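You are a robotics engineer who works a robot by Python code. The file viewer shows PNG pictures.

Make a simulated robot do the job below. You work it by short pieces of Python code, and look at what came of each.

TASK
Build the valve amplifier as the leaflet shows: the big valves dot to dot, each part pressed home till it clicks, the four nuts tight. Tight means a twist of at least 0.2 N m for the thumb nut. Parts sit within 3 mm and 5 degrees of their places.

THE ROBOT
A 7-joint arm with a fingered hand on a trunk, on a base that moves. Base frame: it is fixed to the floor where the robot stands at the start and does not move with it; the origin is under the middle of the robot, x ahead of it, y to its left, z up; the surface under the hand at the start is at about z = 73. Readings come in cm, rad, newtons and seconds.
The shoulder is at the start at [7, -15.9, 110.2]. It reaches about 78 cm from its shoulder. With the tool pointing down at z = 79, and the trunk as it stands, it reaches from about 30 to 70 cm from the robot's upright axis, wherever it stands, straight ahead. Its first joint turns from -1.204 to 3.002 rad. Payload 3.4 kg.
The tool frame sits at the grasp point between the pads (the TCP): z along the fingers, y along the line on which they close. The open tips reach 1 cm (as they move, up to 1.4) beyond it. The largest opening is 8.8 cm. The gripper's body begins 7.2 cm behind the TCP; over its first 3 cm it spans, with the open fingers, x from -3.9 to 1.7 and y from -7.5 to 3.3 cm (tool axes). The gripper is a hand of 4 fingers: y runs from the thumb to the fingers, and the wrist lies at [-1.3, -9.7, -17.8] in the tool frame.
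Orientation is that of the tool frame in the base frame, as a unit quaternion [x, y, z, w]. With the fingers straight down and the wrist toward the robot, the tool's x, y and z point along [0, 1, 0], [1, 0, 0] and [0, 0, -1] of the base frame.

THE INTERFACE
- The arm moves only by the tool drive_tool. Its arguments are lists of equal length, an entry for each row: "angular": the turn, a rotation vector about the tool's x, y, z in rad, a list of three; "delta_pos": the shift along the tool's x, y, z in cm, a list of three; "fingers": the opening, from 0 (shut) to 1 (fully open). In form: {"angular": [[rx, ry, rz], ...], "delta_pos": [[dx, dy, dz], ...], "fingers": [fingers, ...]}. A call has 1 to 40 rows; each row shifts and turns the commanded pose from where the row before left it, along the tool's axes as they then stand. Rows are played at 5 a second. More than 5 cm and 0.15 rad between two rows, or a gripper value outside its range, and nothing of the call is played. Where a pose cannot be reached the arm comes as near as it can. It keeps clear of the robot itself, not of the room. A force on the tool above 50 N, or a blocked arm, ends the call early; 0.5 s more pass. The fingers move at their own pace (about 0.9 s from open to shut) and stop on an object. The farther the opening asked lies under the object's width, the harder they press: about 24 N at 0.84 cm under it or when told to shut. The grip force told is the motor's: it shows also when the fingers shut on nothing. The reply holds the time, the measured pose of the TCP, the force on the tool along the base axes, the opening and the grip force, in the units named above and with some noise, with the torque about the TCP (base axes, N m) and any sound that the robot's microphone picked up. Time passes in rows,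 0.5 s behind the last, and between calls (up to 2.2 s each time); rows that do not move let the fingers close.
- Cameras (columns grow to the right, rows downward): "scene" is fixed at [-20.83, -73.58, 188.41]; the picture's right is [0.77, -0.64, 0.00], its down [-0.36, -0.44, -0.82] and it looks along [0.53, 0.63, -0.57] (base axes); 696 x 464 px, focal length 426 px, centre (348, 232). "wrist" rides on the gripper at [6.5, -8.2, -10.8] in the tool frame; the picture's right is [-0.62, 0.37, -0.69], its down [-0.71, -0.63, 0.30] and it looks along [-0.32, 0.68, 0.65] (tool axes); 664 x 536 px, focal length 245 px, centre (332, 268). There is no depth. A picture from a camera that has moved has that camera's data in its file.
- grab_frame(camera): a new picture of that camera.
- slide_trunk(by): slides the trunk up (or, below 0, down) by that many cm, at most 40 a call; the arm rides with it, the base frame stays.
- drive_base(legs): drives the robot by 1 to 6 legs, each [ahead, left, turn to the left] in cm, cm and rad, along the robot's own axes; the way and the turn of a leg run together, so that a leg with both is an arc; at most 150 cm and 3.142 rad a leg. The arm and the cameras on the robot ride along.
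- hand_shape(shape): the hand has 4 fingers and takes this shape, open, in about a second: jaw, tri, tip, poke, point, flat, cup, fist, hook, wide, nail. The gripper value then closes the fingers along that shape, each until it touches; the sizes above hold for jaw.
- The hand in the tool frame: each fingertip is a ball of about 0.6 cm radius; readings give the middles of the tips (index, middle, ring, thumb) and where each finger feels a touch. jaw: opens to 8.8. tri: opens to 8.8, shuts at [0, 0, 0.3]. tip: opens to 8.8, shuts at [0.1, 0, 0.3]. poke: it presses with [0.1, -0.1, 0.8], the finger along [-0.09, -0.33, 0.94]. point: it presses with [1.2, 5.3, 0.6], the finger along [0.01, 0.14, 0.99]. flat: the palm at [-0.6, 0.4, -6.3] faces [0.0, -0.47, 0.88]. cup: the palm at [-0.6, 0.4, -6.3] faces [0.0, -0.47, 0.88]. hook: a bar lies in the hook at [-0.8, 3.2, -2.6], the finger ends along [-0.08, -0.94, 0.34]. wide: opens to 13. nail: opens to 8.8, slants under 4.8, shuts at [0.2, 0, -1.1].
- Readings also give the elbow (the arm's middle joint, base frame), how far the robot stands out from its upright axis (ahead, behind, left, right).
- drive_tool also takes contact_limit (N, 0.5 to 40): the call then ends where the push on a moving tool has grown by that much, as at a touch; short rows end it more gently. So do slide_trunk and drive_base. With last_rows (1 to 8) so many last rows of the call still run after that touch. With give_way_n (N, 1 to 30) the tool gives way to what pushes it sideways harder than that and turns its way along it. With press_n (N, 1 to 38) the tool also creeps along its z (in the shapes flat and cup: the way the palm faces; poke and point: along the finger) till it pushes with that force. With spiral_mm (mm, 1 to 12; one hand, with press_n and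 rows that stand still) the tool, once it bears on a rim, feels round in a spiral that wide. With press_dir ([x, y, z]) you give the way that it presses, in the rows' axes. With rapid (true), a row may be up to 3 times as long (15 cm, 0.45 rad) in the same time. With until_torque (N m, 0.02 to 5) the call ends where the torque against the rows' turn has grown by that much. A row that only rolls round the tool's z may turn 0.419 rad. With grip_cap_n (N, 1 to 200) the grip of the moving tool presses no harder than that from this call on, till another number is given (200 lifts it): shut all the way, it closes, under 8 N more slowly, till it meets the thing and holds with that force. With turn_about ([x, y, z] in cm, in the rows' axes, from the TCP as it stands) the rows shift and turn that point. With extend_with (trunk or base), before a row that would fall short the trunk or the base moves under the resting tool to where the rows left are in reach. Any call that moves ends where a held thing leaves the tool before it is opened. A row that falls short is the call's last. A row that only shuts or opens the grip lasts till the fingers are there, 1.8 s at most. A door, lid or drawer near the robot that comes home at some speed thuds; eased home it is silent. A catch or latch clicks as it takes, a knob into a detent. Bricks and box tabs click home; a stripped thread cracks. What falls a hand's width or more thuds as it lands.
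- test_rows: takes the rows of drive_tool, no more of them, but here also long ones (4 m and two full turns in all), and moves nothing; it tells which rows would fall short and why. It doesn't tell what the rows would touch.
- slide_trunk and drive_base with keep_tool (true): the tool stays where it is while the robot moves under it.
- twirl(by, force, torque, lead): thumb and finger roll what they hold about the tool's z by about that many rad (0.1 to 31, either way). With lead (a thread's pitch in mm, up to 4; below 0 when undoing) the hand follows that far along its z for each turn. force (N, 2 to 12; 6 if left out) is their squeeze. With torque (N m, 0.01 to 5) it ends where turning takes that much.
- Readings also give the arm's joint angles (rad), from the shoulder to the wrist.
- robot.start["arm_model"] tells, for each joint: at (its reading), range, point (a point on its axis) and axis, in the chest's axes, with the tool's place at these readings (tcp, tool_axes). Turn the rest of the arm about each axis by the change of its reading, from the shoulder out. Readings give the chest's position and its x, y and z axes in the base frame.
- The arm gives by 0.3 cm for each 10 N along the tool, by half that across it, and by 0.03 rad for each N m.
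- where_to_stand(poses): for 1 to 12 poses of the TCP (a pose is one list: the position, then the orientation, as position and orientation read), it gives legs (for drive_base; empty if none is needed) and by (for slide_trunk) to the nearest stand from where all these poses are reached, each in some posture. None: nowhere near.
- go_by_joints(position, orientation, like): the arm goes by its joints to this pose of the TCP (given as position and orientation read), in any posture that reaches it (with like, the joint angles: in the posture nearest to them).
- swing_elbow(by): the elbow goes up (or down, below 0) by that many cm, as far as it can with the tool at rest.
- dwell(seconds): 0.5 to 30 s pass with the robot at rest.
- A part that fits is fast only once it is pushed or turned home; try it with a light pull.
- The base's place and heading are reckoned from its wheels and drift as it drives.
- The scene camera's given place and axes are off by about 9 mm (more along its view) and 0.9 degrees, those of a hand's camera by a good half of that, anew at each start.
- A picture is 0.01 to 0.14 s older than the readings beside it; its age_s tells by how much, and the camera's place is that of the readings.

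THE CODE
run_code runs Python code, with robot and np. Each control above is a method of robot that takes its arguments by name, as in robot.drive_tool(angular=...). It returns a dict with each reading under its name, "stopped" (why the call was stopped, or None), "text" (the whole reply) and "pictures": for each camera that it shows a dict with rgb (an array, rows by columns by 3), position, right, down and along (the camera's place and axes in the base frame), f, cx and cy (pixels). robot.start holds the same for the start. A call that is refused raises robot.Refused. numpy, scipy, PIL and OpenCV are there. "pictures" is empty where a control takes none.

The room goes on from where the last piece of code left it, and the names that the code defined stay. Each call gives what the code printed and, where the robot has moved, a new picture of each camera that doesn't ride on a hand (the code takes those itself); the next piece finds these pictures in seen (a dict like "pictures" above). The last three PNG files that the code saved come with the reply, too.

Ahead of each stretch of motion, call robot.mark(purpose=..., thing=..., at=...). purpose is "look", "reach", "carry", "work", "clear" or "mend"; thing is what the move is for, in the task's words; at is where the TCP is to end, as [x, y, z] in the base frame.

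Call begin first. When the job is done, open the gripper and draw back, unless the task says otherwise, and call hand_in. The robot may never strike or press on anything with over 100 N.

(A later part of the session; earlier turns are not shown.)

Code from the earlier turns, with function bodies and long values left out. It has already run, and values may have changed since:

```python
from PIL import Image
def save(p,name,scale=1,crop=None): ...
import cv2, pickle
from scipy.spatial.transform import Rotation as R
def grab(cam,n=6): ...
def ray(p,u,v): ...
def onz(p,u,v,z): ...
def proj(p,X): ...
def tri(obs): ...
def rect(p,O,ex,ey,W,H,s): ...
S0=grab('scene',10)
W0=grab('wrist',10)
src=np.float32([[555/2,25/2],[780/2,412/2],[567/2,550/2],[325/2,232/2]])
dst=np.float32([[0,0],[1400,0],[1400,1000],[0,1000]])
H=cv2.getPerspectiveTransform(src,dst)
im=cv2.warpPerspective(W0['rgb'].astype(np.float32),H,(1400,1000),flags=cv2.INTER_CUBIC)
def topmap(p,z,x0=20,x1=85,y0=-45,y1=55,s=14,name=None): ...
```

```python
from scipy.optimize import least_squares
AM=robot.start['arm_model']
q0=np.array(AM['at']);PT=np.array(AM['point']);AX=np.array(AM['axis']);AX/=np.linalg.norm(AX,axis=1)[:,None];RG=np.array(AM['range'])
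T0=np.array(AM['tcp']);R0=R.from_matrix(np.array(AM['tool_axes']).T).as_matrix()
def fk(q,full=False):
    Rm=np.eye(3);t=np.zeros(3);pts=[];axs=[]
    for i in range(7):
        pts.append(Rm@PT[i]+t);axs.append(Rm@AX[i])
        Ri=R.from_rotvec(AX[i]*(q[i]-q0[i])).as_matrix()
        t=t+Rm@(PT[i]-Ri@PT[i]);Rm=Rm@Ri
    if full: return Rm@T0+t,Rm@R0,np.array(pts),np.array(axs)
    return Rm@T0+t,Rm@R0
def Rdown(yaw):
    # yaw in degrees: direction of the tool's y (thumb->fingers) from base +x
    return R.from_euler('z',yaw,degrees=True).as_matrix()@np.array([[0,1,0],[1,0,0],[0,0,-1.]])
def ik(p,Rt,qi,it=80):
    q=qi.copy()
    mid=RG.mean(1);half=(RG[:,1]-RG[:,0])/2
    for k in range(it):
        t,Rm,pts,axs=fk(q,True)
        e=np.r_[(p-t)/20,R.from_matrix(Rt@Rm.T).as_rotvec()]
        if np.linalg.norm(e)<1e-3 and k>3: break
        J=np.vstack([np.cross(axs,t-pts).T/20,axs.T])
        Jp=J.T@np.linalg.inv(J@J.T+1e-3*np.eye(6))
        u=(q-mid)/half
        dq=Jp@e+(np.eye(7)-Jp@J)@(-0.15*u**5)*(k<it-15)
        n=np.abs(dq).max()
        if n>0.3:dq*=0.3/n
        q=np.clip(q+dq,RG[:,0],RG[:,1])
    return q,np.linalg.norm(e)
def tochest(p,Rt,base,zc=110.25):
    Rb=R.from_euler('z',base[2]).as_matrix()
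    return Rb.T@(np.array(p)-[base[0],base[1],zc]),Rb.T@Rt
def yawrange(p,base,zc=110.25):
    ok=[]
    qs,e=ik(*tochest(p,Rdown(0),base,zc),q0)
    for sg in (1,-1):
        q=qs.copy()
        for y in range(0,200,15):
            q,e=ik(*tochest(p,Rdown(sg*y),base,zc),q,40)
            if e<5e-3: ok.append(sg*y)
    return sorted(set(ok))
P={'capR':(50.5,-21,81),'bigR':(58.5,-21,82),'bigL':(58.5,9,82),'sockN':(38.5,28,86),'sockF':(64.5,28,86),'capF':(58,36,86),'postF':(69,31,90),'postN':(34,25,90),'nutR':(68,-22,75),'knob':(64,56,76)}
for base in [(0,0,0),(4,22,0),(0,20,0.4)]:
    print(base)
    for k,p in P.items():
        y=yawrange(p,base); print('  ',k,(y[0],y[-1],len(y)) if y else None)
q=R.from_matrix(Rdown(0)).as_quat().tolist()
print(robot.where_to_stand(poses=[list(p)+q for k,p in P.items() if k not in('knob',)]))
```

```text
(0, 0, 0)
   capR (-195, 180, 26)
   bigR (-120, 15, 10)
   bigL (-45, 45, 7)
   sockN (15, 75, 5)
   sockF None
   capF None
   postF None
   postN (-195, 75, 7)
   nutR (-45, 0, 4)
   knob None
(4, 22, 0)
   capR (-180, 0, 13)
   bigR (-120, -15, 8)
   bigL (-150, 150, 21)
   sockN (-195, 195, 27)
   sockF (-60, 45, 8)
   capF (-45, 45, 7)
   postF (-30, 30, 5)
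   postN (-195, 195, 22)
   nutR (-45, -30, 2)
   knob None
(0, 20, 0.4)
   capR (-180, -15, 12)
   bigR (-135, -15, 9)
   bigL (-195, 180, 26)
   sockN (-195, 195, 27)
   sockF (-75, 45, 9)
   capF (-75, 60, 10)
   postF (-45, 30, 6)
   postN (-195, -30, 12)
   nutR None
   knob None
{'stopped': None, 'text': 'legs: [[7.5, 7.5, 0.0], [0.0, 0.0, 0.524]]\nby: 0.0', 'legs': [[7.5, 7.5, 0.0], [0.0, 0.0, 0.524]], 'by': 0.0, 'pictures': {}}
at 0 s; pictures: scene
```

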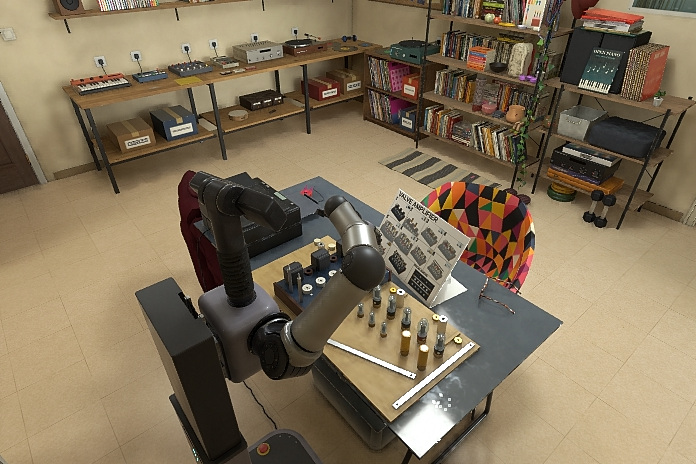

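```python
print('bin',onz(S0,378,449,0),onz(S0,314,385,0),'legs',onz(S0,487,412,0),onz(S0,415,456,0))
def margin(q): return np.min(np.minimum(q-RG[:,0],RG[:,1]-q))
poses=[((50.5,-21,81),0),((50.5,-13.5,81),0),((45,36,86),45),((58,36,86),45),
((58.5,-13.5,82),70),((58.5,-21,82),30),((58.5,-6,82),-40),((58.5,1.5,82),-20),((58.5,9,82),15),
((38.5,28,86),90),((51.5,28,86),90),((64.5,28,86),90),((45,20,82),45),((58,20,82),45),((65.5,-15,79),0),((68,-22,75),-20)]
res=[]
for bx in (4,8,12,16):
  for by in (8,14,20):
    for th in (0,0.3,0.55):
        ms=[]
        for p,y in poses:
            q,e=ik(*tochest(p,Rdown(y),(bx,by,th)),q0,60)
            ms.append(margin(q) if e<5e-3 else -1)
        res.append((min(ms),np.mean(np.minimum(ms,0.5)),bx,by,th,np.round(ms,2)))
res.sort(key=lambda r:-r[1])
for r in res[:10]: print(r)
```

```text
bin [54.79339123 -3.32227279  0.        ] [52.23014358 41.97957498  0.        ] legs [ 1.07733058e+02 -2.36097281e+01 -2.84217094e-14] [ 65.25064227 -16.05393286   0.        ]
(-1, np.float64(0.07791787661000271), 4, 8, 0.3, array([ 0.39,  0.25,  0.4 ,  0.47, -1.  , -1.  ,  0.56,  0.54,  0.58,
        0.42, -1.  , -1.  ,  0.32,  0.81,  0.83,  1.07]))
(-1, np.float64(0.06548425385813597), 4, 14, 0.3, array([ 0.2 ,  0.36,  0.56,  0.63, -1.  , -1.  ,  0.55,  0.5 ,  0.53,
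        0.3 , -1.  , -1.  ,  0.2 ,  0.7 ,  0.73,  1.02]))
(-1, np.float64(0.050939655149527696), 8, 14, 0, array([ 0.36,  0.32,  0.23,  0.28, -1.  , -1.  ,  0.56,  0.53,  0.56,
        0.38, -1.  , -1.  ,  0.26,  0.67,  0.96,  1.13]))
(-1, np.float64(0.038690008530558706), 8, 20, 0, array([ 0.05,  0.43,  0.43,  0.45, -1.  , -1.  ,  0.58,  0.51,  0.53,
        0.24, -1.  , -1.  ,  0.17,  0.68,  0.35,  0.59]))
(-1, np.float64(0.029192471526720234), 8, 8, 0, array([ 0.34,  0.24,  0.06,  0.09, -1.  , -1.  ,  0.59,  0.59,  0.63,
        0.34, -1.  , -1.  ,  0.4 ,  0.5 ,  0.91,  1.08]))
(-1, np.float64(0.02637849981898302), 8, 8, 0.3, array([ 0.26,  0.12,  0.35,  0.46, -1.  , -1.  ,  0.39,  0.38,  0.42,
        0.34, -1.  , -1.  ,  0.2 ,  0.64,  0.67,  0.94]))
(-1, np.float64(0.018843979350931128), 4, 8, 0.55, array([ 0.22,  0.21,  0.58,  0.78, -1.  , -1.  ,  0.3 ,  0.39,  0.43,
        0.28, -1.  , -1.  ,  0.16,  0.62,  0.54,  0.32]))
(-1, np.float64(-0.0013764363701814775), 12, 14, 0, array([ 0.28,  0.19,  0.19,  0.27, -1.  , -1.  ,  0.4 ,  0.36,  0.4 ,
        0.26, -1.  , -1.  ,  0.14,  0.59,  0.8 ,  1.08]))
(-1, np.float64(-0.0064480485136317045), 12, 8, 0, array([ 0.21,  0.1 ,  0.03,  0.1 , -1.  , -1.  ,  0.43,  0.43,  0.47,
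        0.34, -1.  , -1.  ,  0.28,  0.54,  0.72,  0.96]))
(-1, np.float64(-0.007002871926382603), 12, 20, 0, array([ 0.  ,  0.32,  0.35,  0.45, -1.  , -1.  ,  0.41,  0.34,  0.36,
        0.11, -1.  , -1.  ,  0.04,  0.51,  0.73,  1.1 ]))
at 0 s; pictures: none, as the robot has not moved
```

```python
np.set_printoptions(suppress=True,linewidth=160)
for base,zc in [((6,14,0.3),110.25),((6,14,0.3),120),((6,14,0.3),100)]:
  for p in [(51.5,28,86),(64.5,28,86),(58.5,-13.5,82)]:
    print(base,zc,p)
    qs,e=ik(*tochest(p,Rdown(0),base,zc),q0)
    out=[]
    for sg in (-1,1):
        q=qs.copy()
        for y in range(0,125,30):
            q,e=ik(*tochest(p,Rdown(sg*y),base,zc),q,60)
            out.append((sg*y,np.round(q,2),round(e,3),np.round(fk(q,True)[2][3],0)))
    for o in sorted(out,key=lambda o:o[0]): print('   ',*o)
```

```text
(6, 14, 0.3) 110.25 (51.5, 28, 86)
    -120 [ 1.78 -0.06  0.91  1.02  2.23  1.79  0.12] 0.0 [ 34. -12.   4.]
    -90 [ 1.88 -0.07  0.87  1.25  2.03  1.68 -0.2 ] 0.0 [ 34. -12.   7.]
    -60 [ 1.99 -0.03  0.85  1.53  1.79  1.5  -0.47] 0.0 [ 33. -13.  10.]
    -30 [ 2.08  0.05  0.81  1.79  1.52  1.28 -0.7 ] 0.0 [ 32. -15.  12.]
    0 [ 2.17  0.16  0.73  1.98  1.21  0.99 -0.94] 0.0 [ 31. -18.  14.]
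    0 [ 2.17  0.16  0.73  1.98  1.21  0.99 -0.94] 0.0 [ 31. -18.  14.]
    30 [ 2.2   0.3   0.65  2.06  0.93  0.67 -1.27] 0.0 [ 30. -22.  14.]
    60 [ 2.26  0.32  0.5   1.99  0.84  0.18 -1.65] 0.0 [ 29. -23.  15.]
    90 [ 2.27  0.19  0.35  1.8   0.67 -0.35 -1.84] 0.0 [ 30. -20.  16.]
    120 [ 2.16  0.14  0.35  1.54  0.4  -0.79 -1.99] 0.0 [ 32. -19.  13.]
(6, 14, 0.3) 110.25 (64.5, 28, 86)
    -120 [ 1.59 -0.18  1.08  0.33  1.89  1.97 -0.3 ] 0.248 [34. -8. -1.]
    -90 [ 1.58 -0.24  0.91  0.33  1.77  1.83 -0.77] 0.088 [34. -7. -2.]
    -60 [ 1.77 -0.09  0.79  0.86  1.73  1.51 -0.94] 0.0 [ 34. -11.   4.]
    -30 [ 1.92  0.06  0.76  1.27  1.54  1.19 -1.13] 0.0 [ 34. -16.   8.]
    0 [ 2.    0.2   0.71  1.49  1.35  0.85 -1.41] 0.0 [ 33. -20.  10.]
    0 [ 2.    0.2   0.71  1.49  1.35  0.85 -1.41] 0.0 [ 33. -20.  10.]
    30 [ 2.02  0.33  0.68  1.53  1.37  0.5  -1.95] 0.0 [ 32. -23.  10.]
    60 [ 1.58  0.61  1.35  1.4   1.58  0.71 -3.  ] 0.089 [ 31. -30.  -0.]
    90 [ 1.24  0.4   2.04  0.97  1.61  1.21 -3.  ] 1.014 [ 33. -24.  -7.]
    120 [ 1.41  0.03  2.09  0.18  1.71  1.53 -3.  ] 1.766 [ 35. -14.  -3.]
(6, 14, 0.3) 110.25 (58.5, -13.5, 82)
    -120 [ 1.95  1.    0.65  1.46  1.6   1.61 -0.4 ] 0.0 [ 23. -38.   4.]
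    -90 [ 2.07  1.14  0.59  1.72  1.26  1.51 -0.68] 0.0 [ 20. -41.   4.]
    -60 [ 2.21  1.36  0.51  1.92  0.91  1.37 -1.08] 0.0 [ 14. -43.   2.]
    -30 [ 2.27  1.68  0.56  2.01  0.71  1.16 -1.7 ] 0.0 [  7. -44.  -3.]
    0 [ 2.24  1.85  0.68  1.95  0.93  0.87 -2.47] 0.0 [  4. -43.  -5.]
    0 [ 2.24  1.85  0.68  1.95  0.93  0.87 -2.47] 0.0 [  4. -43.  -5.]
    30 [ 2.07  1.78  0.83  1.77  1.59  0.72 -3.  ] 0.418 [  5. -44.  -3.]
    60 [ 1.66  1.52  1.15  1.37  2.29  0.91 -3.  ] 1.381 [ 11. -44.  -1.]
    90 [ 0.83  1.12  2.43  0.88  1.88  1.56 -3.  ] 1.824 [ 19. -40.  -8.]
    120 [ 1.25  0.74  2.2   0.18  1.59  1.88 -3.  ] 2.464 [ 29. -33.  -5.]
(6, 14, 0.3) 120 (51.5, 28, 86)
    -120 [ 1.49 -0.1   0.97  0.81  2.01  1.74  0.09] 0.0 [ 34. -11.  -4.]
    -90 [ 1.59 -0.09  0.89  1.09  1.82  1.63 -0.18] 0.0 [ 35. -11.  -1.]
    -60 [ 1.7  -0.06  0.83  1.38  1.59  1.46 -0.4 ] 0.0 [ 35. -12.   2.]
    -30 [ 1.81 -0.    0.75  1.65  1.32  1.25 -0.59] 0.0 [ 35. -14.   5.]
    0 [ 1.9   0.07  0.64  1.84  0.98  0.98 -0.76] 0.0 [ 34. -16.   7.]
    0 [ 1.9   0.07  0.64  1.84  0.98  0.98 -0.76] 0.0 [ 34. -16.   7.]
    30 [ 1.95  0.18  0.55  1.92  0.59  0.68 -0.97] 0.0 [ 34. -19.   8.]
    60 [ 1.95  0.29  0.5   1.85  0.23  0.28 -1.18] 0.0 [ 33. -22.   8.]
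    90 [ 1.87  0.37  0.57  1.67 -0.06 -0.18 -1.4 ] 0.0 [ 33. -25.   6.]
    120 [ 1.75  0.36  0.71  1.4  -0.25 -0.67 -1.69] 0.0 [ 34. -24.   3.]
(6, 14, 0.3) 120 (64.5, 28, 86)
    -120 [ 1.35 -0.31  1.05  0.03  1.82  1.87 -0.42] 0.332 [32. -5. -7.]
    -90 [ 1.31 -0.35  0.9   0.03  1.69  1.71 -0.84] 0.17 [31. -4. -8.]
    -60 [ 1.48 -0.17  0.8   0.6   1.6   1.43 -0.96] 0.0 [34. -9. -4.]
    -30 [ 1.67  0.01  0.72  1.11  1.41  1.11 -1.06] 0.0 [ 35. -14.   1.]
    0 [ 1.77  0.12  0.64  1.34  1.18  0.76 -1.25] 0.0 [ 35. -18.   3.]
    0 [ 1.77  0.12  0.64  1.34  1.18  0.76 -1.25] 0.0 [ 35. -18.   3.]
    30 [ 1.82  0.21  0.55  1.39  1.05  0.35 -1.59] 0.0 [ 34. -20.   4.]
    60 [ 1.87 -0.    0.14  1.25  1.16 -0.31 -1.8 ] 0.0 [ 35. -15.   6.]
    90 [ 1.73 -0.02  0.05  0.9   0.85 -0.79 -1.85] 0.0 [ 35. -15.   2.]
    120 [ 1.46 -0.04  0.06  0.33  0.58 -1.31 -1.97] 0.07 [ 34. -15.  -6.]
(6, 14, 0.3) 120 (58.5, -13.5, 82)
    -120 [ 2.97  2.42 -0.12  1.51  0.27  2.01 -0.89] 1.122 [  6. -34. -21.]
    -90 [ 2.97  2.48 -0.04  1.66  0.03  1.96 -1.38] 0.871 [  6. -33. -22.]
    -60 [ 2.97  2.34 -0.06  1.76  0.15  1.59 -1.64] 0.386 [  6. -36. -20.]
    -30 [ 2.9   1.99 -0.12  1.83  0.42  1.11 -1.79] 0.0 [  7. -41. -12.]
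    0 [ 2.66  1.7  -0.09  1.77  0.68  0.56 -2.13] 0.0 [  8. -44.  -5.]
    0 [ 2.66  1.7  -0.09  1.77  0.68  0.56 -2.13] 0.0 [  8. -44.  -5.]
    30 [ 2.19  1.08 -0.18  1.59  1.22 -0.27 -2.49] 0.0 [ 19. -41.   5.]
    60 [ 1.96  0.89 -0.22  1.33  0.87 -0.76 -2.37] 0.0 [ 24. -38.   4.]
    90 [ 1.75  0.82 -0.11  1.01  0.6  -1.12 -2.48] 0.0 [ 26. -36.   1.]
    120 [ 1.53  0.73  0.01  0.67  0.37 -1.44 -2.69] 0.0 [ 28. -35.  -4.]
(6, 14, 0.3) 100 (51.5, 28, 86)
    -120 [ 2.02 -0.06  0.88  1.04  2.4   1.92  0.07] 0.0 [ 33. -12.  10.]
    -90 [ 2.12 -0.06  0.88  1.27  2.19  1.79 -0.3 ] 0.0 [ 32. -12.  13.]
    -60 [ 2.22  0.01  0.91  1.54  1.95  1.61 -0.6 ] 0.0 [ 30. -14.  16.]
    -30 [ 2.31  0.13  0.91  1.8   1.71  1.37 -0.89] 0.0 [ 29. -17.  18.]
    0 [ 2.37  0.29  0.88  2.    1.48  1.1  -1.22] 0.0 [ 27. -22.  18.]
    0 [ 2.37  0.29  0.88  2.    1.48  1.1  -1.22] 0.0 [ 27. -22.  18.]
    30 [ 2.34  0.49  0.87  2.07  1.34  0.82 -1.71] 0.0 [ 27. -27.  17.]
    60 [ 2.27  0.64  0.89  2.01  1.63  0.59 -2.55] 0.0 [ 26. -31.  14.]
    90 [ 1.36  0.73  1.95  1.81  1.62  1.21 -3.  ] 0.386 [ 29. -32.  -4.]
    120 [ 1.16  0.42  2.33  1.49  1.62  1.67 -3.  ] 0.987 [ 32. -25.  -9.]
(6, 14, 0.3) 100 (64.5, 28, 86)
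    -120 [ 1.77 -0.19  1.04  0.33  1.97  1.98 -0.36] 0.267 [34. -8.  4.]
    -90 [ 1.76 -0.25  0.92  0.33  1.83  1.97 -0.86] 0.079 [33. -7.  3.]
    -60 [ 1.98 -0.08  0.82  0.89  1.83  1.63 -1.05] 0.0 [ 33. -12.   9.]
    -30 [ 2.11  0.1   0.83  1.29  1.66  1.31 -1.28] 0.0 [ 32. -17.  13.]
    0 [ 2.17  0.28  0.83  1.51  1.53  1.   -1.63] 0.0 [ 31. -22.  14.]
    0 [ 2.17  0.28  0.83  1.51  1.53  1.   -1.63] 0.0 [ 31. -22.  14.]
    30 [ 2.12  0.46  0.91  1.55  1.57  0.75 -2.23] 0.0 [ 30. -26.  12.]
    60 [ 1.66  0.63  1.55  1.42  1.61  0.97 -3.  ] 0.096 [ 31. -30.   2.]
    90 [ 1.4   0.41  2.1   1.02  1.62  1.38 -3.  ] 0.892 [ 33. -25.  -3.]
    120 [ 1.53  0.13  2.11  0.41  1.72  1.67 -3.  ] 1.772 [ 35. -17.   0.]
(6, 14, 0.3) 100 (58.5, -13.5, 82)
    -120 [ 2.11  1.12  0.83  1.53  1.53  1.92 -0.47] 0.0 [ 20. -40.   6.]
    -90 [ 2.17  1.28  0.86  1.79  1.22  1.84 -0.86] 0.0 [ 16. -42.   4.]
    -60 [ 2.23  1.5   0.87  1.99  0.97  1.68 -1.33] 0.0 [ 11. -44.   1.]
    -30 [ 2.28  1.73  0.91  2.08  0.9   1.43 -1.92] 0.0 [  6. -44.  -3.]
    0 [ 2.34  1.88  0.94  2.02  1.11  1.2  -2.61] 0.0 [  4. -43.  -5.]
    0 [ 2.34  1.88  0.94  2.02  1.11  1.2  -2.61] 0.0 [  4. -43.  -5.]
    30 [ 2.12  1.82  1.13  1.84  1.6   1.05 -3.  ] 0.354 [  4. -44.  -3.]
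    60 [ 2.45  1.63  0.75  1.5   2.03  1.21 -3.  ] 1.097 [  9. -44.  -1.]
    90 [ 1.22  1.3   2.06  1.06  2.06  1.62 -3.  ] 1.653 [ 17. -42.  -2.]
    120 [ 1.45  0.78  2.06  0.22  1.68  2.01 -3.  ] 2.397 [ 29. -34.  -1.]
at 0 s; pictures: none, as the robot has not moved
```

```python
LOG=[]
CUR={}
def upd(r):
    CUR['p']=np.array(r['position'],float);CUR['R']=R.from_quat(r['orientation']).as_matrix();CUR['r']=r
    return r
def brief(r):
    keys=['clock','position','contact_force','wrist_torque','width','grasp_force','joint angles']
    Rm=R.from_quat(r['orientation']).as_matrix()
    yaw=np.degrees(np.arctan2(Rm[1,1],Rm[0,1]))
    print('stopped:',r['stopped'],'|',' '.join(f"{k}={r.get(k)}" for k in keys),'yaw=%.1f'%yaw,'zaxis',np.round(Rm[:,2],3))
    skip=('clock','position','orientation','contact_force','wrist_torque','width','grasp_force','shape','fingertips','joint angles','elbow','trunk travel','robot x','stands out','chest')
    for l in r['text'].split('\n'):
        if not l.startswith(skip): print('   >',l)
robot.mark(purpose='reach',thing='stand between the parts and the chassis',at=[46.6,31.9,111])
r=upd(robot.drive_base(legs=[[7.2,11.7,0.35]]))
print(r['text'])
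g=robot.grab_frame(camera='wrist'); print(g.keys()); print(g['text'])
W1=grab('wrist',8); S1=grab('scene',8)
save(W1,'w.png',2); topmap(W1,74,y0=-35,y1=65,name='tw.png')
```

```text
clock: 1.9
position: [46.58, 31.84, 110.9]
orientation: [0.57, 0.821, 0.0, -0.001]
contact_force: [0.8, 0.5, 0.1]
wrist_torque: [-0.02, 0.01, -0.03]
width: 8.77
grasp_force: 0.2
shape: jaw
fingertips: [[0.51, 4.87, 0.21], [-0.85, 5.04, 0.27], [-2.23, 4.98, -0.02], [-0.04, -5.02, 0.08]]
joint angles: [2.576, 0.372, 1.096, 1.859, 1.819, 1.166, -1.787]
elbow: [34.48, -1.59, 132.27]
trunk travel left (down, up): [-72.5, 11.5]
robot x, y, heading: [4.88, 12.48, 0.354]
stands out: [52.1, 25.7, 26.1, 30.3]
chest position: [5.03, 12.51, 110.24]
chest axes: [[0.9373, 0.3485, -0.0007], [-0.3485, 0.9373, 0.0002], [0.0007, 0.0001, 1.0]]
dict_keys(['stopped', 'text', 'taken', 'pictures'])
taken
at 2 s; pictures: scene, w.png, tw.png
```

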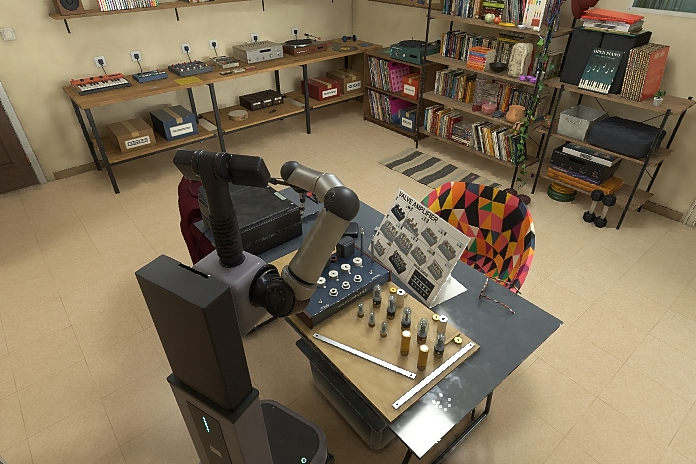

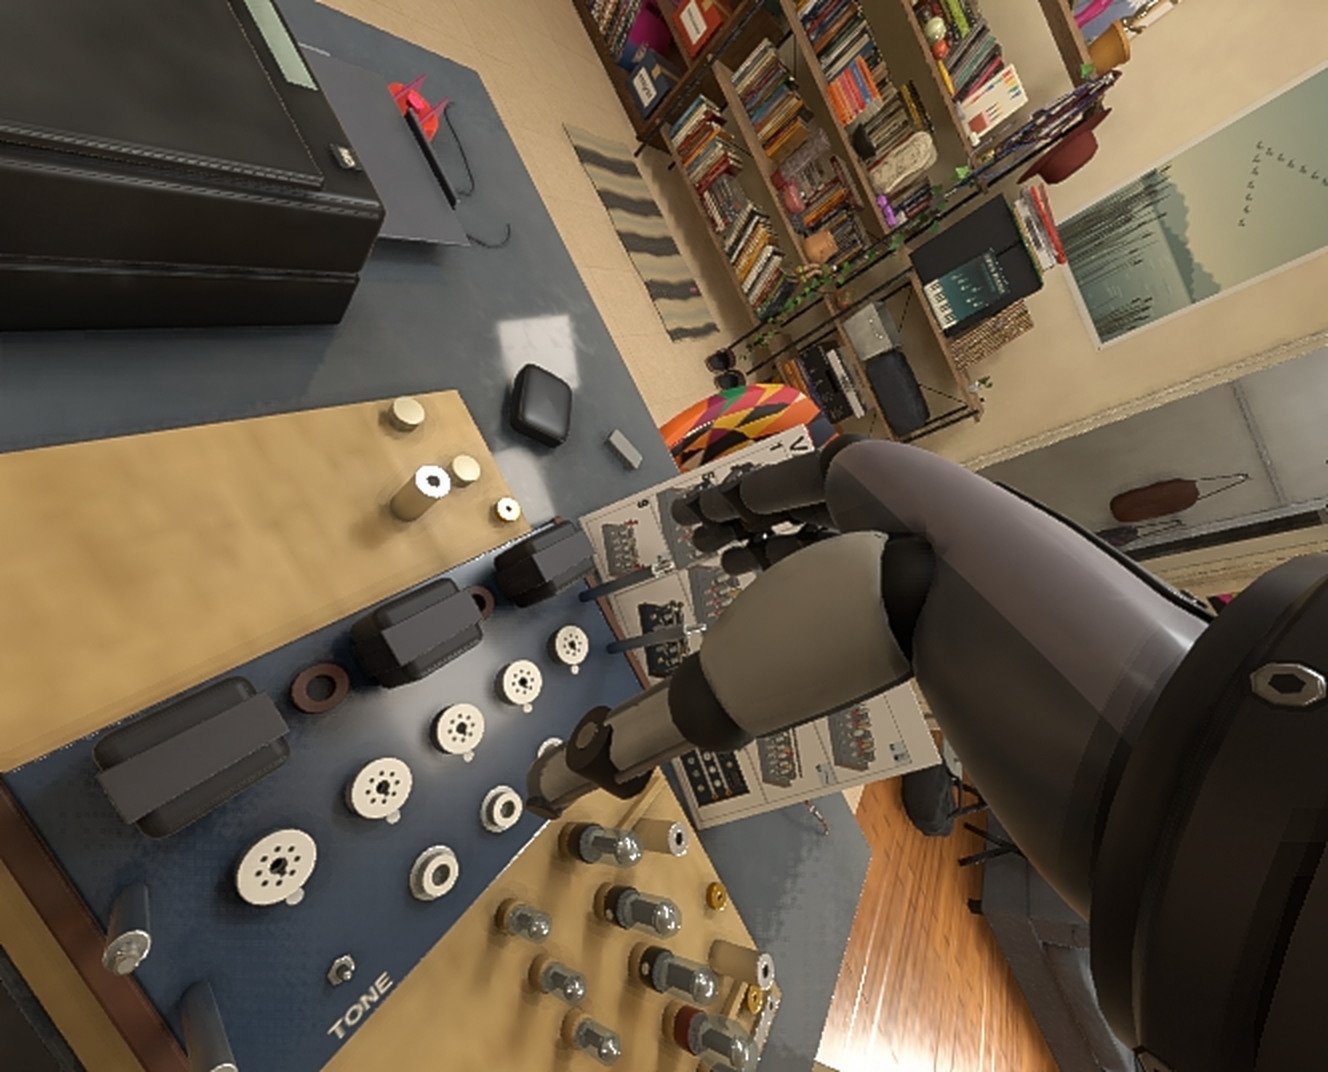

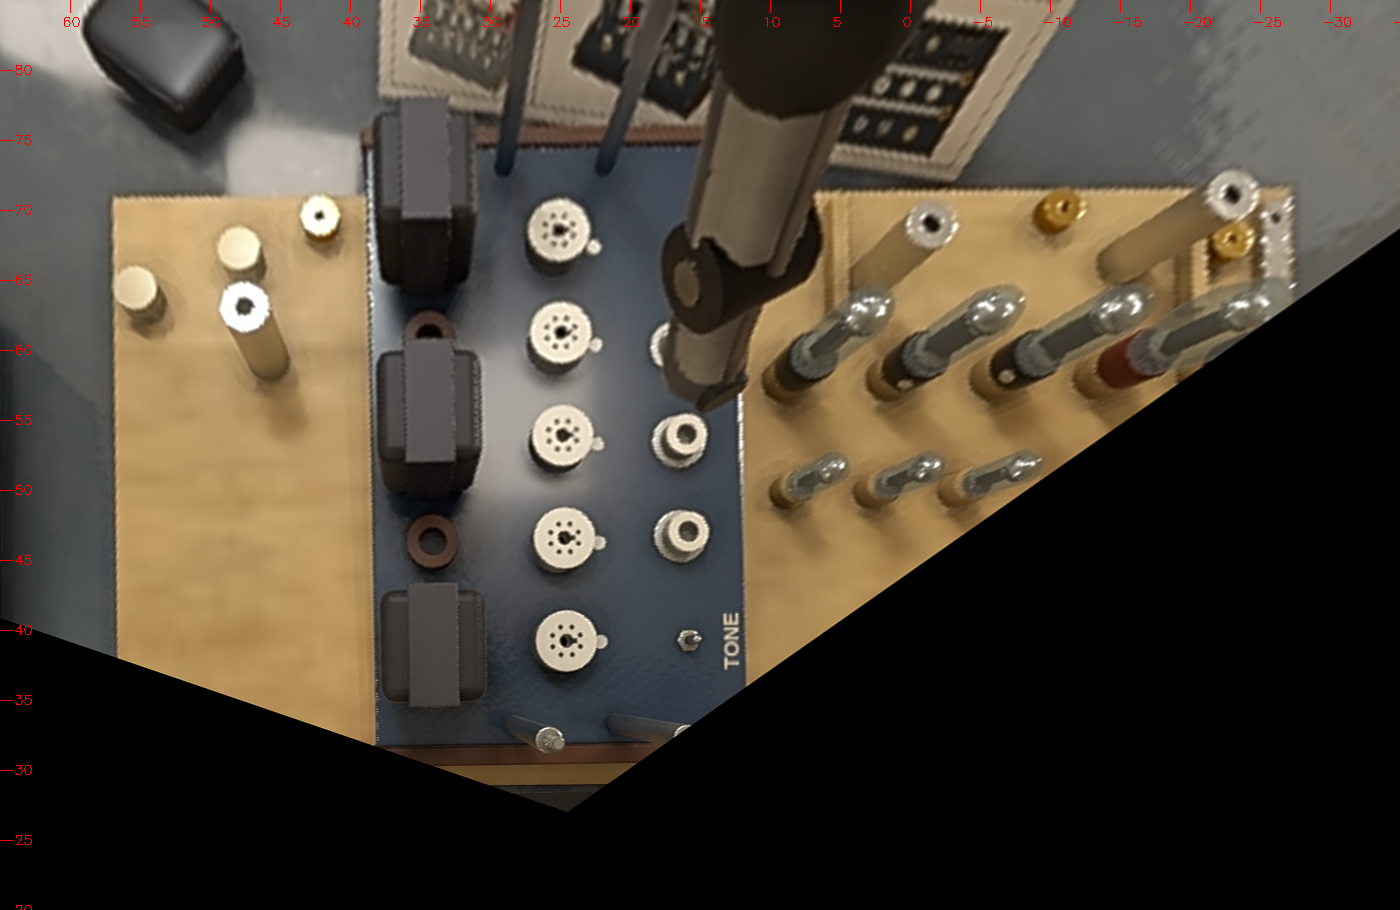

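```python
from scipy.spatial.transform import Slerp
from scipy.interpolate import CubicSpline, PchipInterpolator
def grab(cam,n=6):
    acc=None;P=[];Rs=[]
    for i in range(n):
        r=robot.grab_frame(camera=cam); p=r['pictures'][cam]
        a=np.asarray(p['rgb']).astype(np.float32)
        acc=a if acc is None else acc+a
        P.append(np.r_[p['position'],p['right'],p['down'],p['along']])
    p=dict(p); p['rgb']=acc/n; m=np.mean(P,0)
    p['position'],p['right'],p['down'],p['along']=m[:3],m[3:6],m[6:9],m[9:]
    p['sd']=np.std(P,0)
    if CUR: p['tp']=CUR['p'].copy();p['tR']=CUR['R'].copy();p['tips']=CUR['r']['fingertips']
    return p
def rows_from(poses,f,p0=None,Rs=None):
    p=CUR['p'].copy() if p0 is None else p0.copy();Rm=CUR['R'].copy() if Rs is None else Rs.copy()
    A=[];D=[]
    for (pp,RR) in poses:
        D.append((Rm.T@(pp-p)).tolist());A.append(R.from_matrix(Rm.T@RR).as_rotvec().tolist());p=pp;Rm=RR
    return dict(angular=A,delta_pos=D,fingers=[float(x) for x in f])
FING=[1.0]
def plan(wps,Rt=None,f=None,v=3.5,w=0.12,rot=(0,1),fr=(0,1),round_=4.0,nmin=2):
    # smooth path through way points with rounded corners; turn and fingers change on the way
    pts=[CUR['p'].copy()]+[np.array(x,float) for x in wps]
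    path=[pts[0]]
    for i in range(1,len(pts)-1):
        a,b,c=pts[i-1],pts[i],pts[i+1]
        la,lc=np.linalg.norm(b-a),np.linalg.norm(c-b)
        ra=min(round_,la*0.5);rc=min(round_,lc*0.5)
        s=b+(a-b)/max(la,1e-6)*ra;e=b+(c-b)/max(lc,1e-6)*rc
        for t in np.linspace(0,1,12): path.append((1-t)**2*s+2*t*(1-t)*b+t*t*e)
    path.append(pts[-1]);path=np.array(path)
    L=np.r_[0,np.cumsum(np.linalg.norm(np.diff(path,axis=0),axis=1)+1e-9)]
    Rt=CUR['R'] if Rt is None else Rt
    rv=R.from_matrix(Rt@CUR['R'].T).as_rotvec()
    f0=FING[0];f=f0 if f is None else f
    for n in range(nmin,41):
        t=np.arange(1,n+1)/n
        k=min(0.5,3.0/n)
        vm=1/(1-k)
        s=np.where(t<k,vm*t*t/(2*k),np.where(t>1-k,1-vm*(1-t)**2/(2*k),vm*(t-k/2)))
        P=np.stack([np.interp(s*L[-1],L,path[:,i]) for i in range(3)],1)
        u=np.clip((s-rot[0])/(rot[1]-rot[0]),0,1)
        ds=np.diff(np.r_[0,s]).max()*L[-1];du=np.diff(np.r_[0,u]).max()*np.linalg.norm(rv)
        if ds<=v and du<=w: break
    poses=[(P[i],R.from_rotvec(rv*u[i]).as_matrix()@CUR['R']) for i in range(n)]
    ff=f0+(f-f0)*np.clip((s-fr[0])/(fr[1]-fr[0]),0,1)
    return rows_from(poses,ff)
def run(rows,**kw):
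    r=upd(robot.drive_tool(**rows,**kw));FING[0]=rows['fingers'][-1];brief(r);LOG.append({k:v for k,v in r.items() if k!='pictures'});return r
def move(wps,Rt=None,f=None,test=True,kw={},**k):
    rows=plan(wps,Rt,f,**k)
    if test:
        t=robot.test_rows(**rows)
        if 'short' in t['text'] and not t['text'].lower().startswith('all'):
            print('TEST:',t['text']); 
            raise Exception('test failed')
    r=run(rows,**kw)
    print('   rows',len(rows['fingers']),'err',np.round(CUR['p']-np.array(wps[-1]),2), 'rot err',np.round(R.from_matrix(CUR['R']@Rt.T).as_rotvec(),3) if Rt is not None else '')
    return r
rows=plan([(47,8,102),(50.5,-13.5,92)],Rdown(-15),0.6)
print(robot.test_rows(**rows))
robot.mark(purpose='reach',thing='capacitor can',at=[50.5,-13.5,82])
r=upd(robot.hand_shape(shape='tri'));print(r['fingertips'],r['width'])
W1b=grab('wrist',8);print(W1b['sd'],W1b['position'],W1['position'])
save(W1b,'w.png',2)
```

```text
{'stopped': None, 'text': 'would fall short: row 10, 11 (row 10: joint 4 at its end (1 is at the shoulder); short by 1.2 cm and 0.017 rad; another posture of the arm reaches the last pose; with extend_with the robot looks for a place from which the rows are in reach)\nfingertips at the last pose, as now bent (base frame): [[55.2, -14.4, 91.9], [54.9, -15.7, 91.8], [54.6, -17.1, 92.1], [45.5, -12.3, 92.0]]', 'would fall short': 'row 10, 11 (row 10: joint 4 at its end (1 is at the shoulder); short by 1.2 cm and 0.017 rad; another posture of the arm reaches the last pose; with extend_with the robot looks for a place from which the rows are in reach)', 'fingertips at the last pose, as now bent (base frame)': [[55.2, -14.4, 91.9], [54.9, -15.7, 91.8], [54.6, -17.1, 92.1], [45.5, -12.3, 92.0]], 'pictures': {}}
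[[0.76, 4.9, 0.18], [-0.76, 4.99, 0.34], [-2.09, -0.65, -4.34], [-0.04, -5.02, 0.08]] 8.63
[0. 0. 0. 0. 0. 0. 0. 0. 0. 0. 0. 0.] [ 36.43  34.93 121.79] [ 36.55  34.98 121.8 ]
at 3 s; pictures: scene, w.png
```

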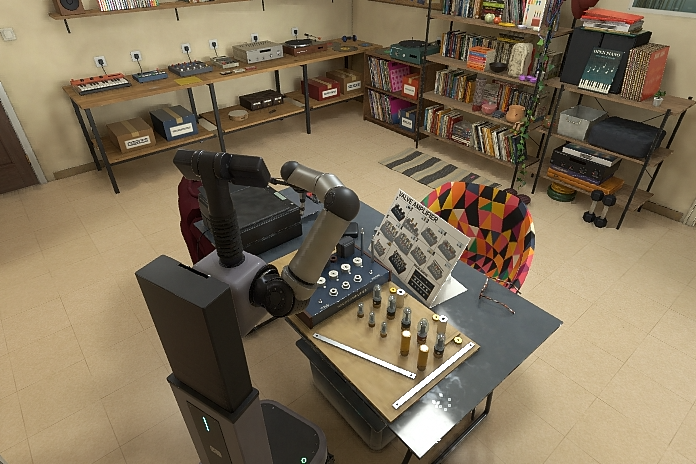

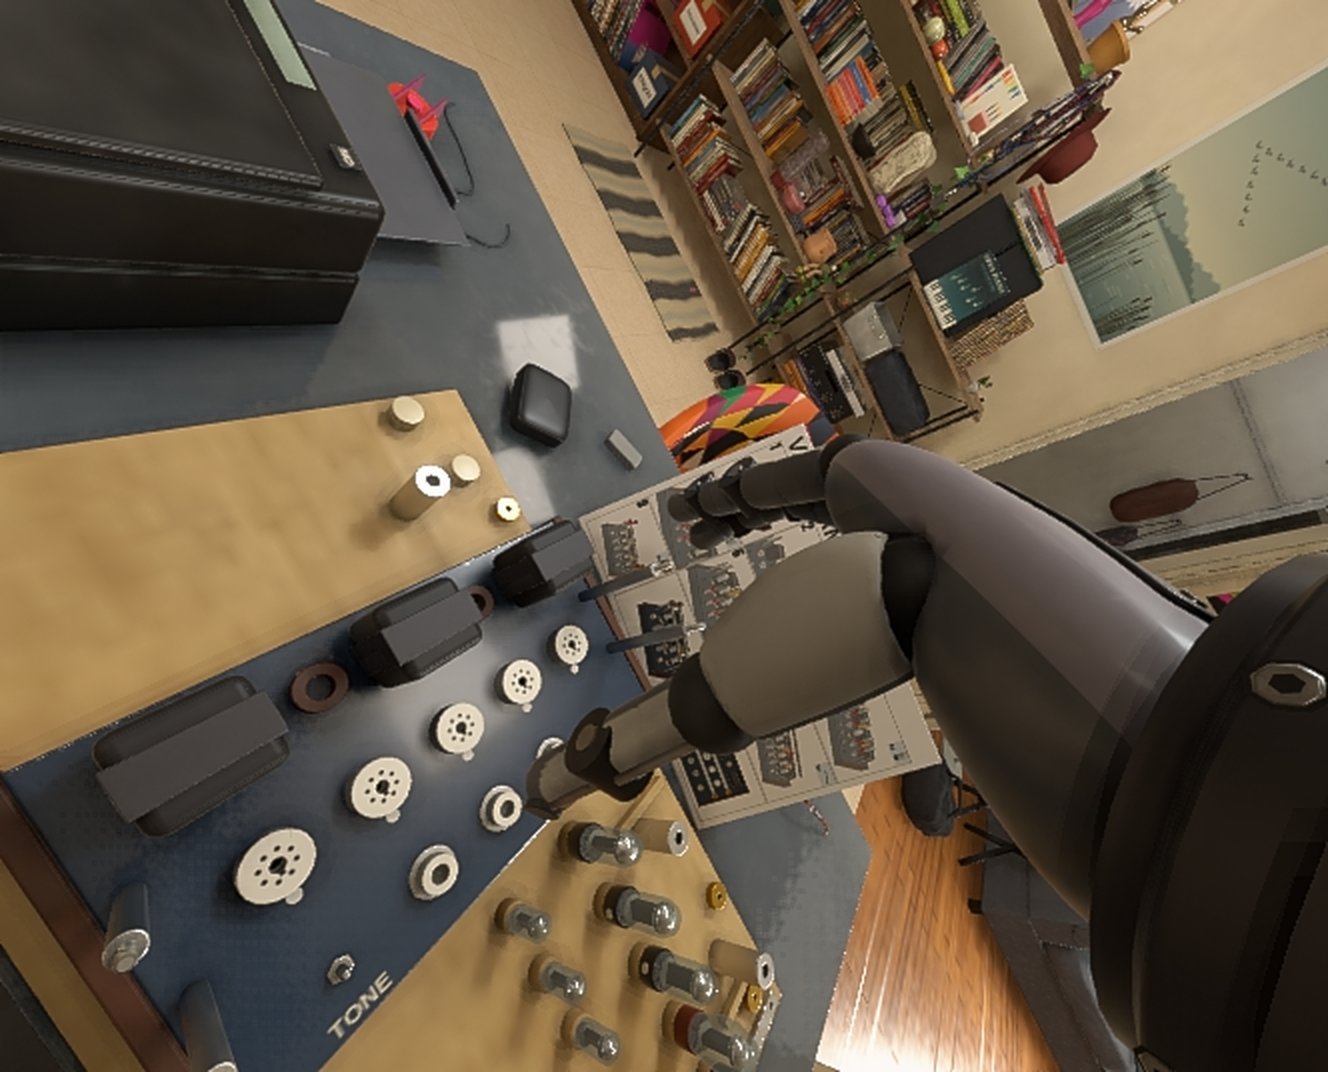

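```python
def move(wps,Rt=None,f=None,test=True,kw={},**k):
    rows=plan(wps,Rt,f,**k)
    if test:
        t=robot.test_rows(**rows)
        if t.get('would fall short') and not str(t.get('would fall short')).lower().startswith(('no','none')):
            print('TEST:',t['text']); 
            raise Exception('test failed')
    r=run(rows,**kw)
    print('   rows',len(rows['fingers']),'err',np.round(CUR['p']-np.array(wps[-1]),2), 'rot err',np.round(R.from_matrix(CUR['R']@Rt.T).as_rotvec(),3) if Rt is not None else '')
    return r
print(robot.test_rows(**plan([(56,17,101),(55,2,95),(50.5,-13.5,90)],Rdown(-20),0.6))['text'])
IM={'W0':W0,'W1':W1,'W1b':W1b}
move([(56,18,101)],Rdown(8),0.85)
IM['W2']=grab('wrist',6); save(IM['W2'],'w.png',2)
```

```text
every row is in reach
fingertips at the last pose, as now bent (base frame): [[55.1, -14.6, 90.0], [54.7, -16.0, 89.9], [49.0, -15.3, 94.5], [45.6, -11.9, 90.1]]
stopped: None | clock=6.1 position=[55.78, 17.95, 101.37] contact_force=[0.4, -1.0, 0.1] wrist_torque=[0.01, -0.01, 0.0] width=7.58 grasp_force=0.1 joint angles=[2.539, 0.728, 0.744, 2.066, 1.47, 1.051, -1.696] yaw=8.3 zaxis [-0.003 -0.    -1.   ]
   > joints allow a turn about the tool's z of: [5.585, -0.873]
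   rows 9 err [-0.22 -0.05  0.37] rot err [-0.     0.003  0.005]
at 6 s; pictures: scene, w.png
```

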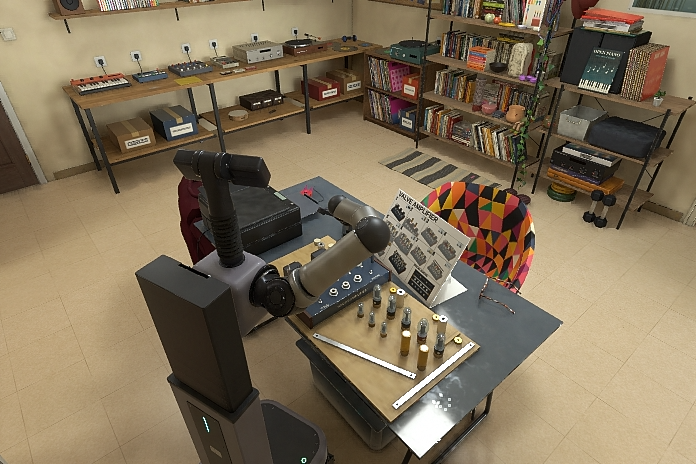

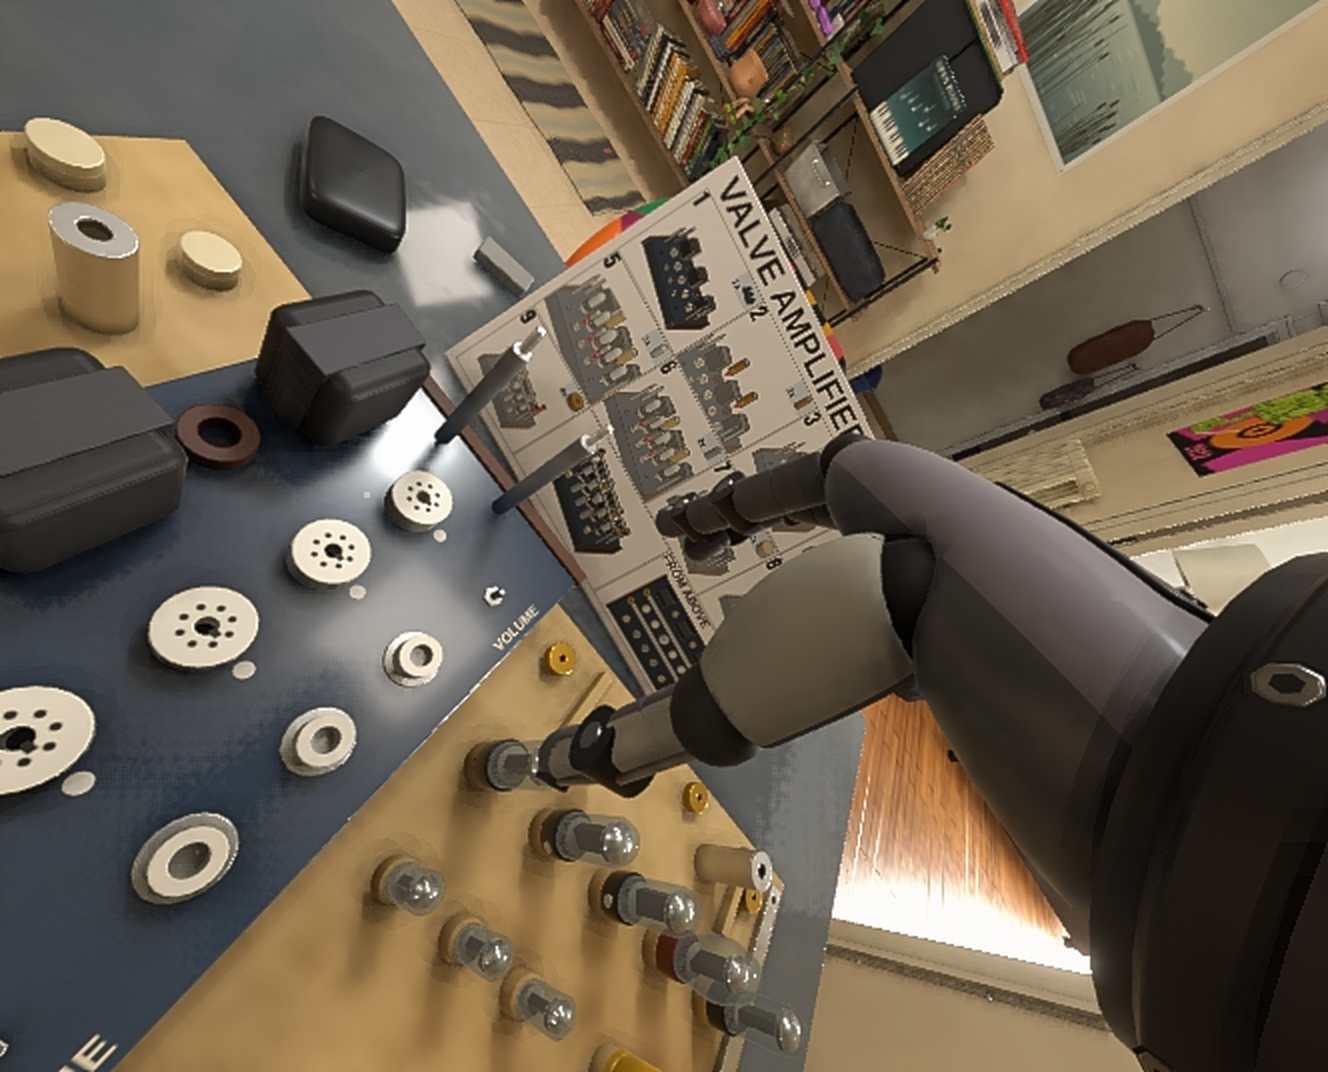

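```python
Wn=grab('wrist',6); print(Wn['position'],IM['W2']['position'],Wn['along'],IM['W2']['along'],Wn['age_s'])
a=robot.grab_frame(camera='wrist')['pictures']['wrist']['rgb'].astype(float);b=robot.grab_frame(camera='wrist')['pictures']['wrist']['rgb'].astype(float);print('noise',np.std(a-b), np.abs(Wn['rgb']-IM['W2']['rgb']).mean())
def camtool(p):
    Rc=np.stack([p['right'],p['down'],p['along']],1)
    return p['tR'].T@(p['position']-p['tp']),p['tR'].T@Rc
print(camtool(IM['W2']),camtool(W1b))
g0=cv2.cvtColor(IM['W2']['rgb'],cv2.COLOR_RGB2GRAY)[200:400,0:250];g1=cv2.cvtColor(Wn['rgb'],cv2.COLOR_RGB2GRAY)[200:400,0:250]
print(cv2.phaseCorrelate(g0,g1))
print(CUR['r']['text'])
IM['W2b']=Wn
```

```text
[ 46.75  23.26 112.12] [ 46.75  23.26 112.12] [ 0.7218 -0.2222 -0.6555] [ 0.7218 -0.2222 -0.6555] 0.029
noise 1.2321741309467296 5.419792
(array([  6.5565723 ,  -8.20202889, -10.72555741]), array([[-0.62088626, -0.71388931, -0.3239071 ],
       [ 0.36741012, -0.63004783,  0.68415113],
       [-0.6924664 ,  0.30573354,  0.65350574]])) (array([  6.51975819,  -8.40693795, -10.85611106]), array([[-0.61897316, -0.71444272, -0.32605799],
       [ 0.36898507, -0.63105243,  0.68229917],
       [-0.69324115,  0.3019944 ,  0.65433744]]))
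((0.0037278259120370194, -0.0033555825294513397), 0.9978684016418456)
clock: 6.1
position: [55.78, 17.95, 101.37]
orientation: [0.654, 0.756, -0.001, -0.001]
contact_force: [0.4, -1.0, 0.1]
wrist_torque: [0.01, -0.01, 0.0]
width: 7.58
grasp_force: 0.1
shape: tri
fingertips: [[0.67, 4.07, 0.46], [-0.71, 4.29, 0.34], [-2.13, -0.64, -4.64], [0.02, -4.44, 0.21]]
joint angles: [2.539, 0.728, 0.744, 2.066, 1.47, 1.051, -1.696]
elbow: [36.65, -11.24, 127.27]
joints allow a turn about the tool's z of: [5.585, -0.873]
trunk travel left (down, up): [-72.5, 11.5]
robot x, y, heading: [4.88, 12.49, 0.354]
stands out: [55.7, 25.7, 26.1, 40.6]
chest position: [5.08, 12.46, 110.26]
chest axes: [[0.9373, 0.3485, -0.0004], [-0.3485, 0.9373, 0.0011], [0.0008, -0.0009, 1.0]]
at 6 s; pictures: none, as the robot has not moved
```

```python
move([(55,1,95)],Rdown(-6),0.7)
IM['W3']=grab('wrist',4); save(IM['W3'],'w.png',2)
move([(50.5,-13.5,90)],Rdown(-20),0.6)
IM['W4']=grab('wrist',4); save(IM['W4'],'w2.png',2)
print(CUR['r']['fingertips'])
for k in ('W3','W4'): print(camtool(IM[k])[0])
```

```text
stopped: None | clock=8.5 position=[54.9, 0.95, 94.6] contact_force=[-0.1, -0.5, -0.7] wrist_torque=[0.0, 0.03, 0.0] width=6.27 grasp_force=0.1 joint angles=[2.66, 1.489, 0.534, 2.327, 1.026, 1.372, -1.815] yaw=-6.2 zaxis [ 0.004 -0.002 -1.   ]
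   > joints allow a turn about the tool's z of: [5.236, -0.698]
   rows 9 err [-0.1  -0.05 -0.4 ] rot err [-0.002 -0.004 -0.003]
stopped: None | clock=11.5 position=[50.47, -13.33, 90.08] contact_force=[1.0, 0.1, -0.2] wrist_torque=[0.01, -0.02, 0.01] width=5.39 grasp_force=0.0 joint angles=[2.45, 2.231, 0.888, 2.381, 0.749, 1.576, -2.279] yaw=-20.1 zaxis [-0.007 -0.    -1.   ]
   > joints allow a turn about the tool's z of: [5.411, -0.524]
   rows 8 err [-0.03  0.17  0.08] rot err [-0.     0.007 -0.002]
[[0.8, 3.29, 0.37], [-0.77, 3.27, 0.27], [-2.14, -0.6, -4.64], [-0.08, -3.25, 0.28]]
[  6.5234275   -8.35390149 -10.73386341]
[  6.46403331  -8.16805336 -10.75242194]
at 11 s; pictures: scene, w.png, w2.png
```

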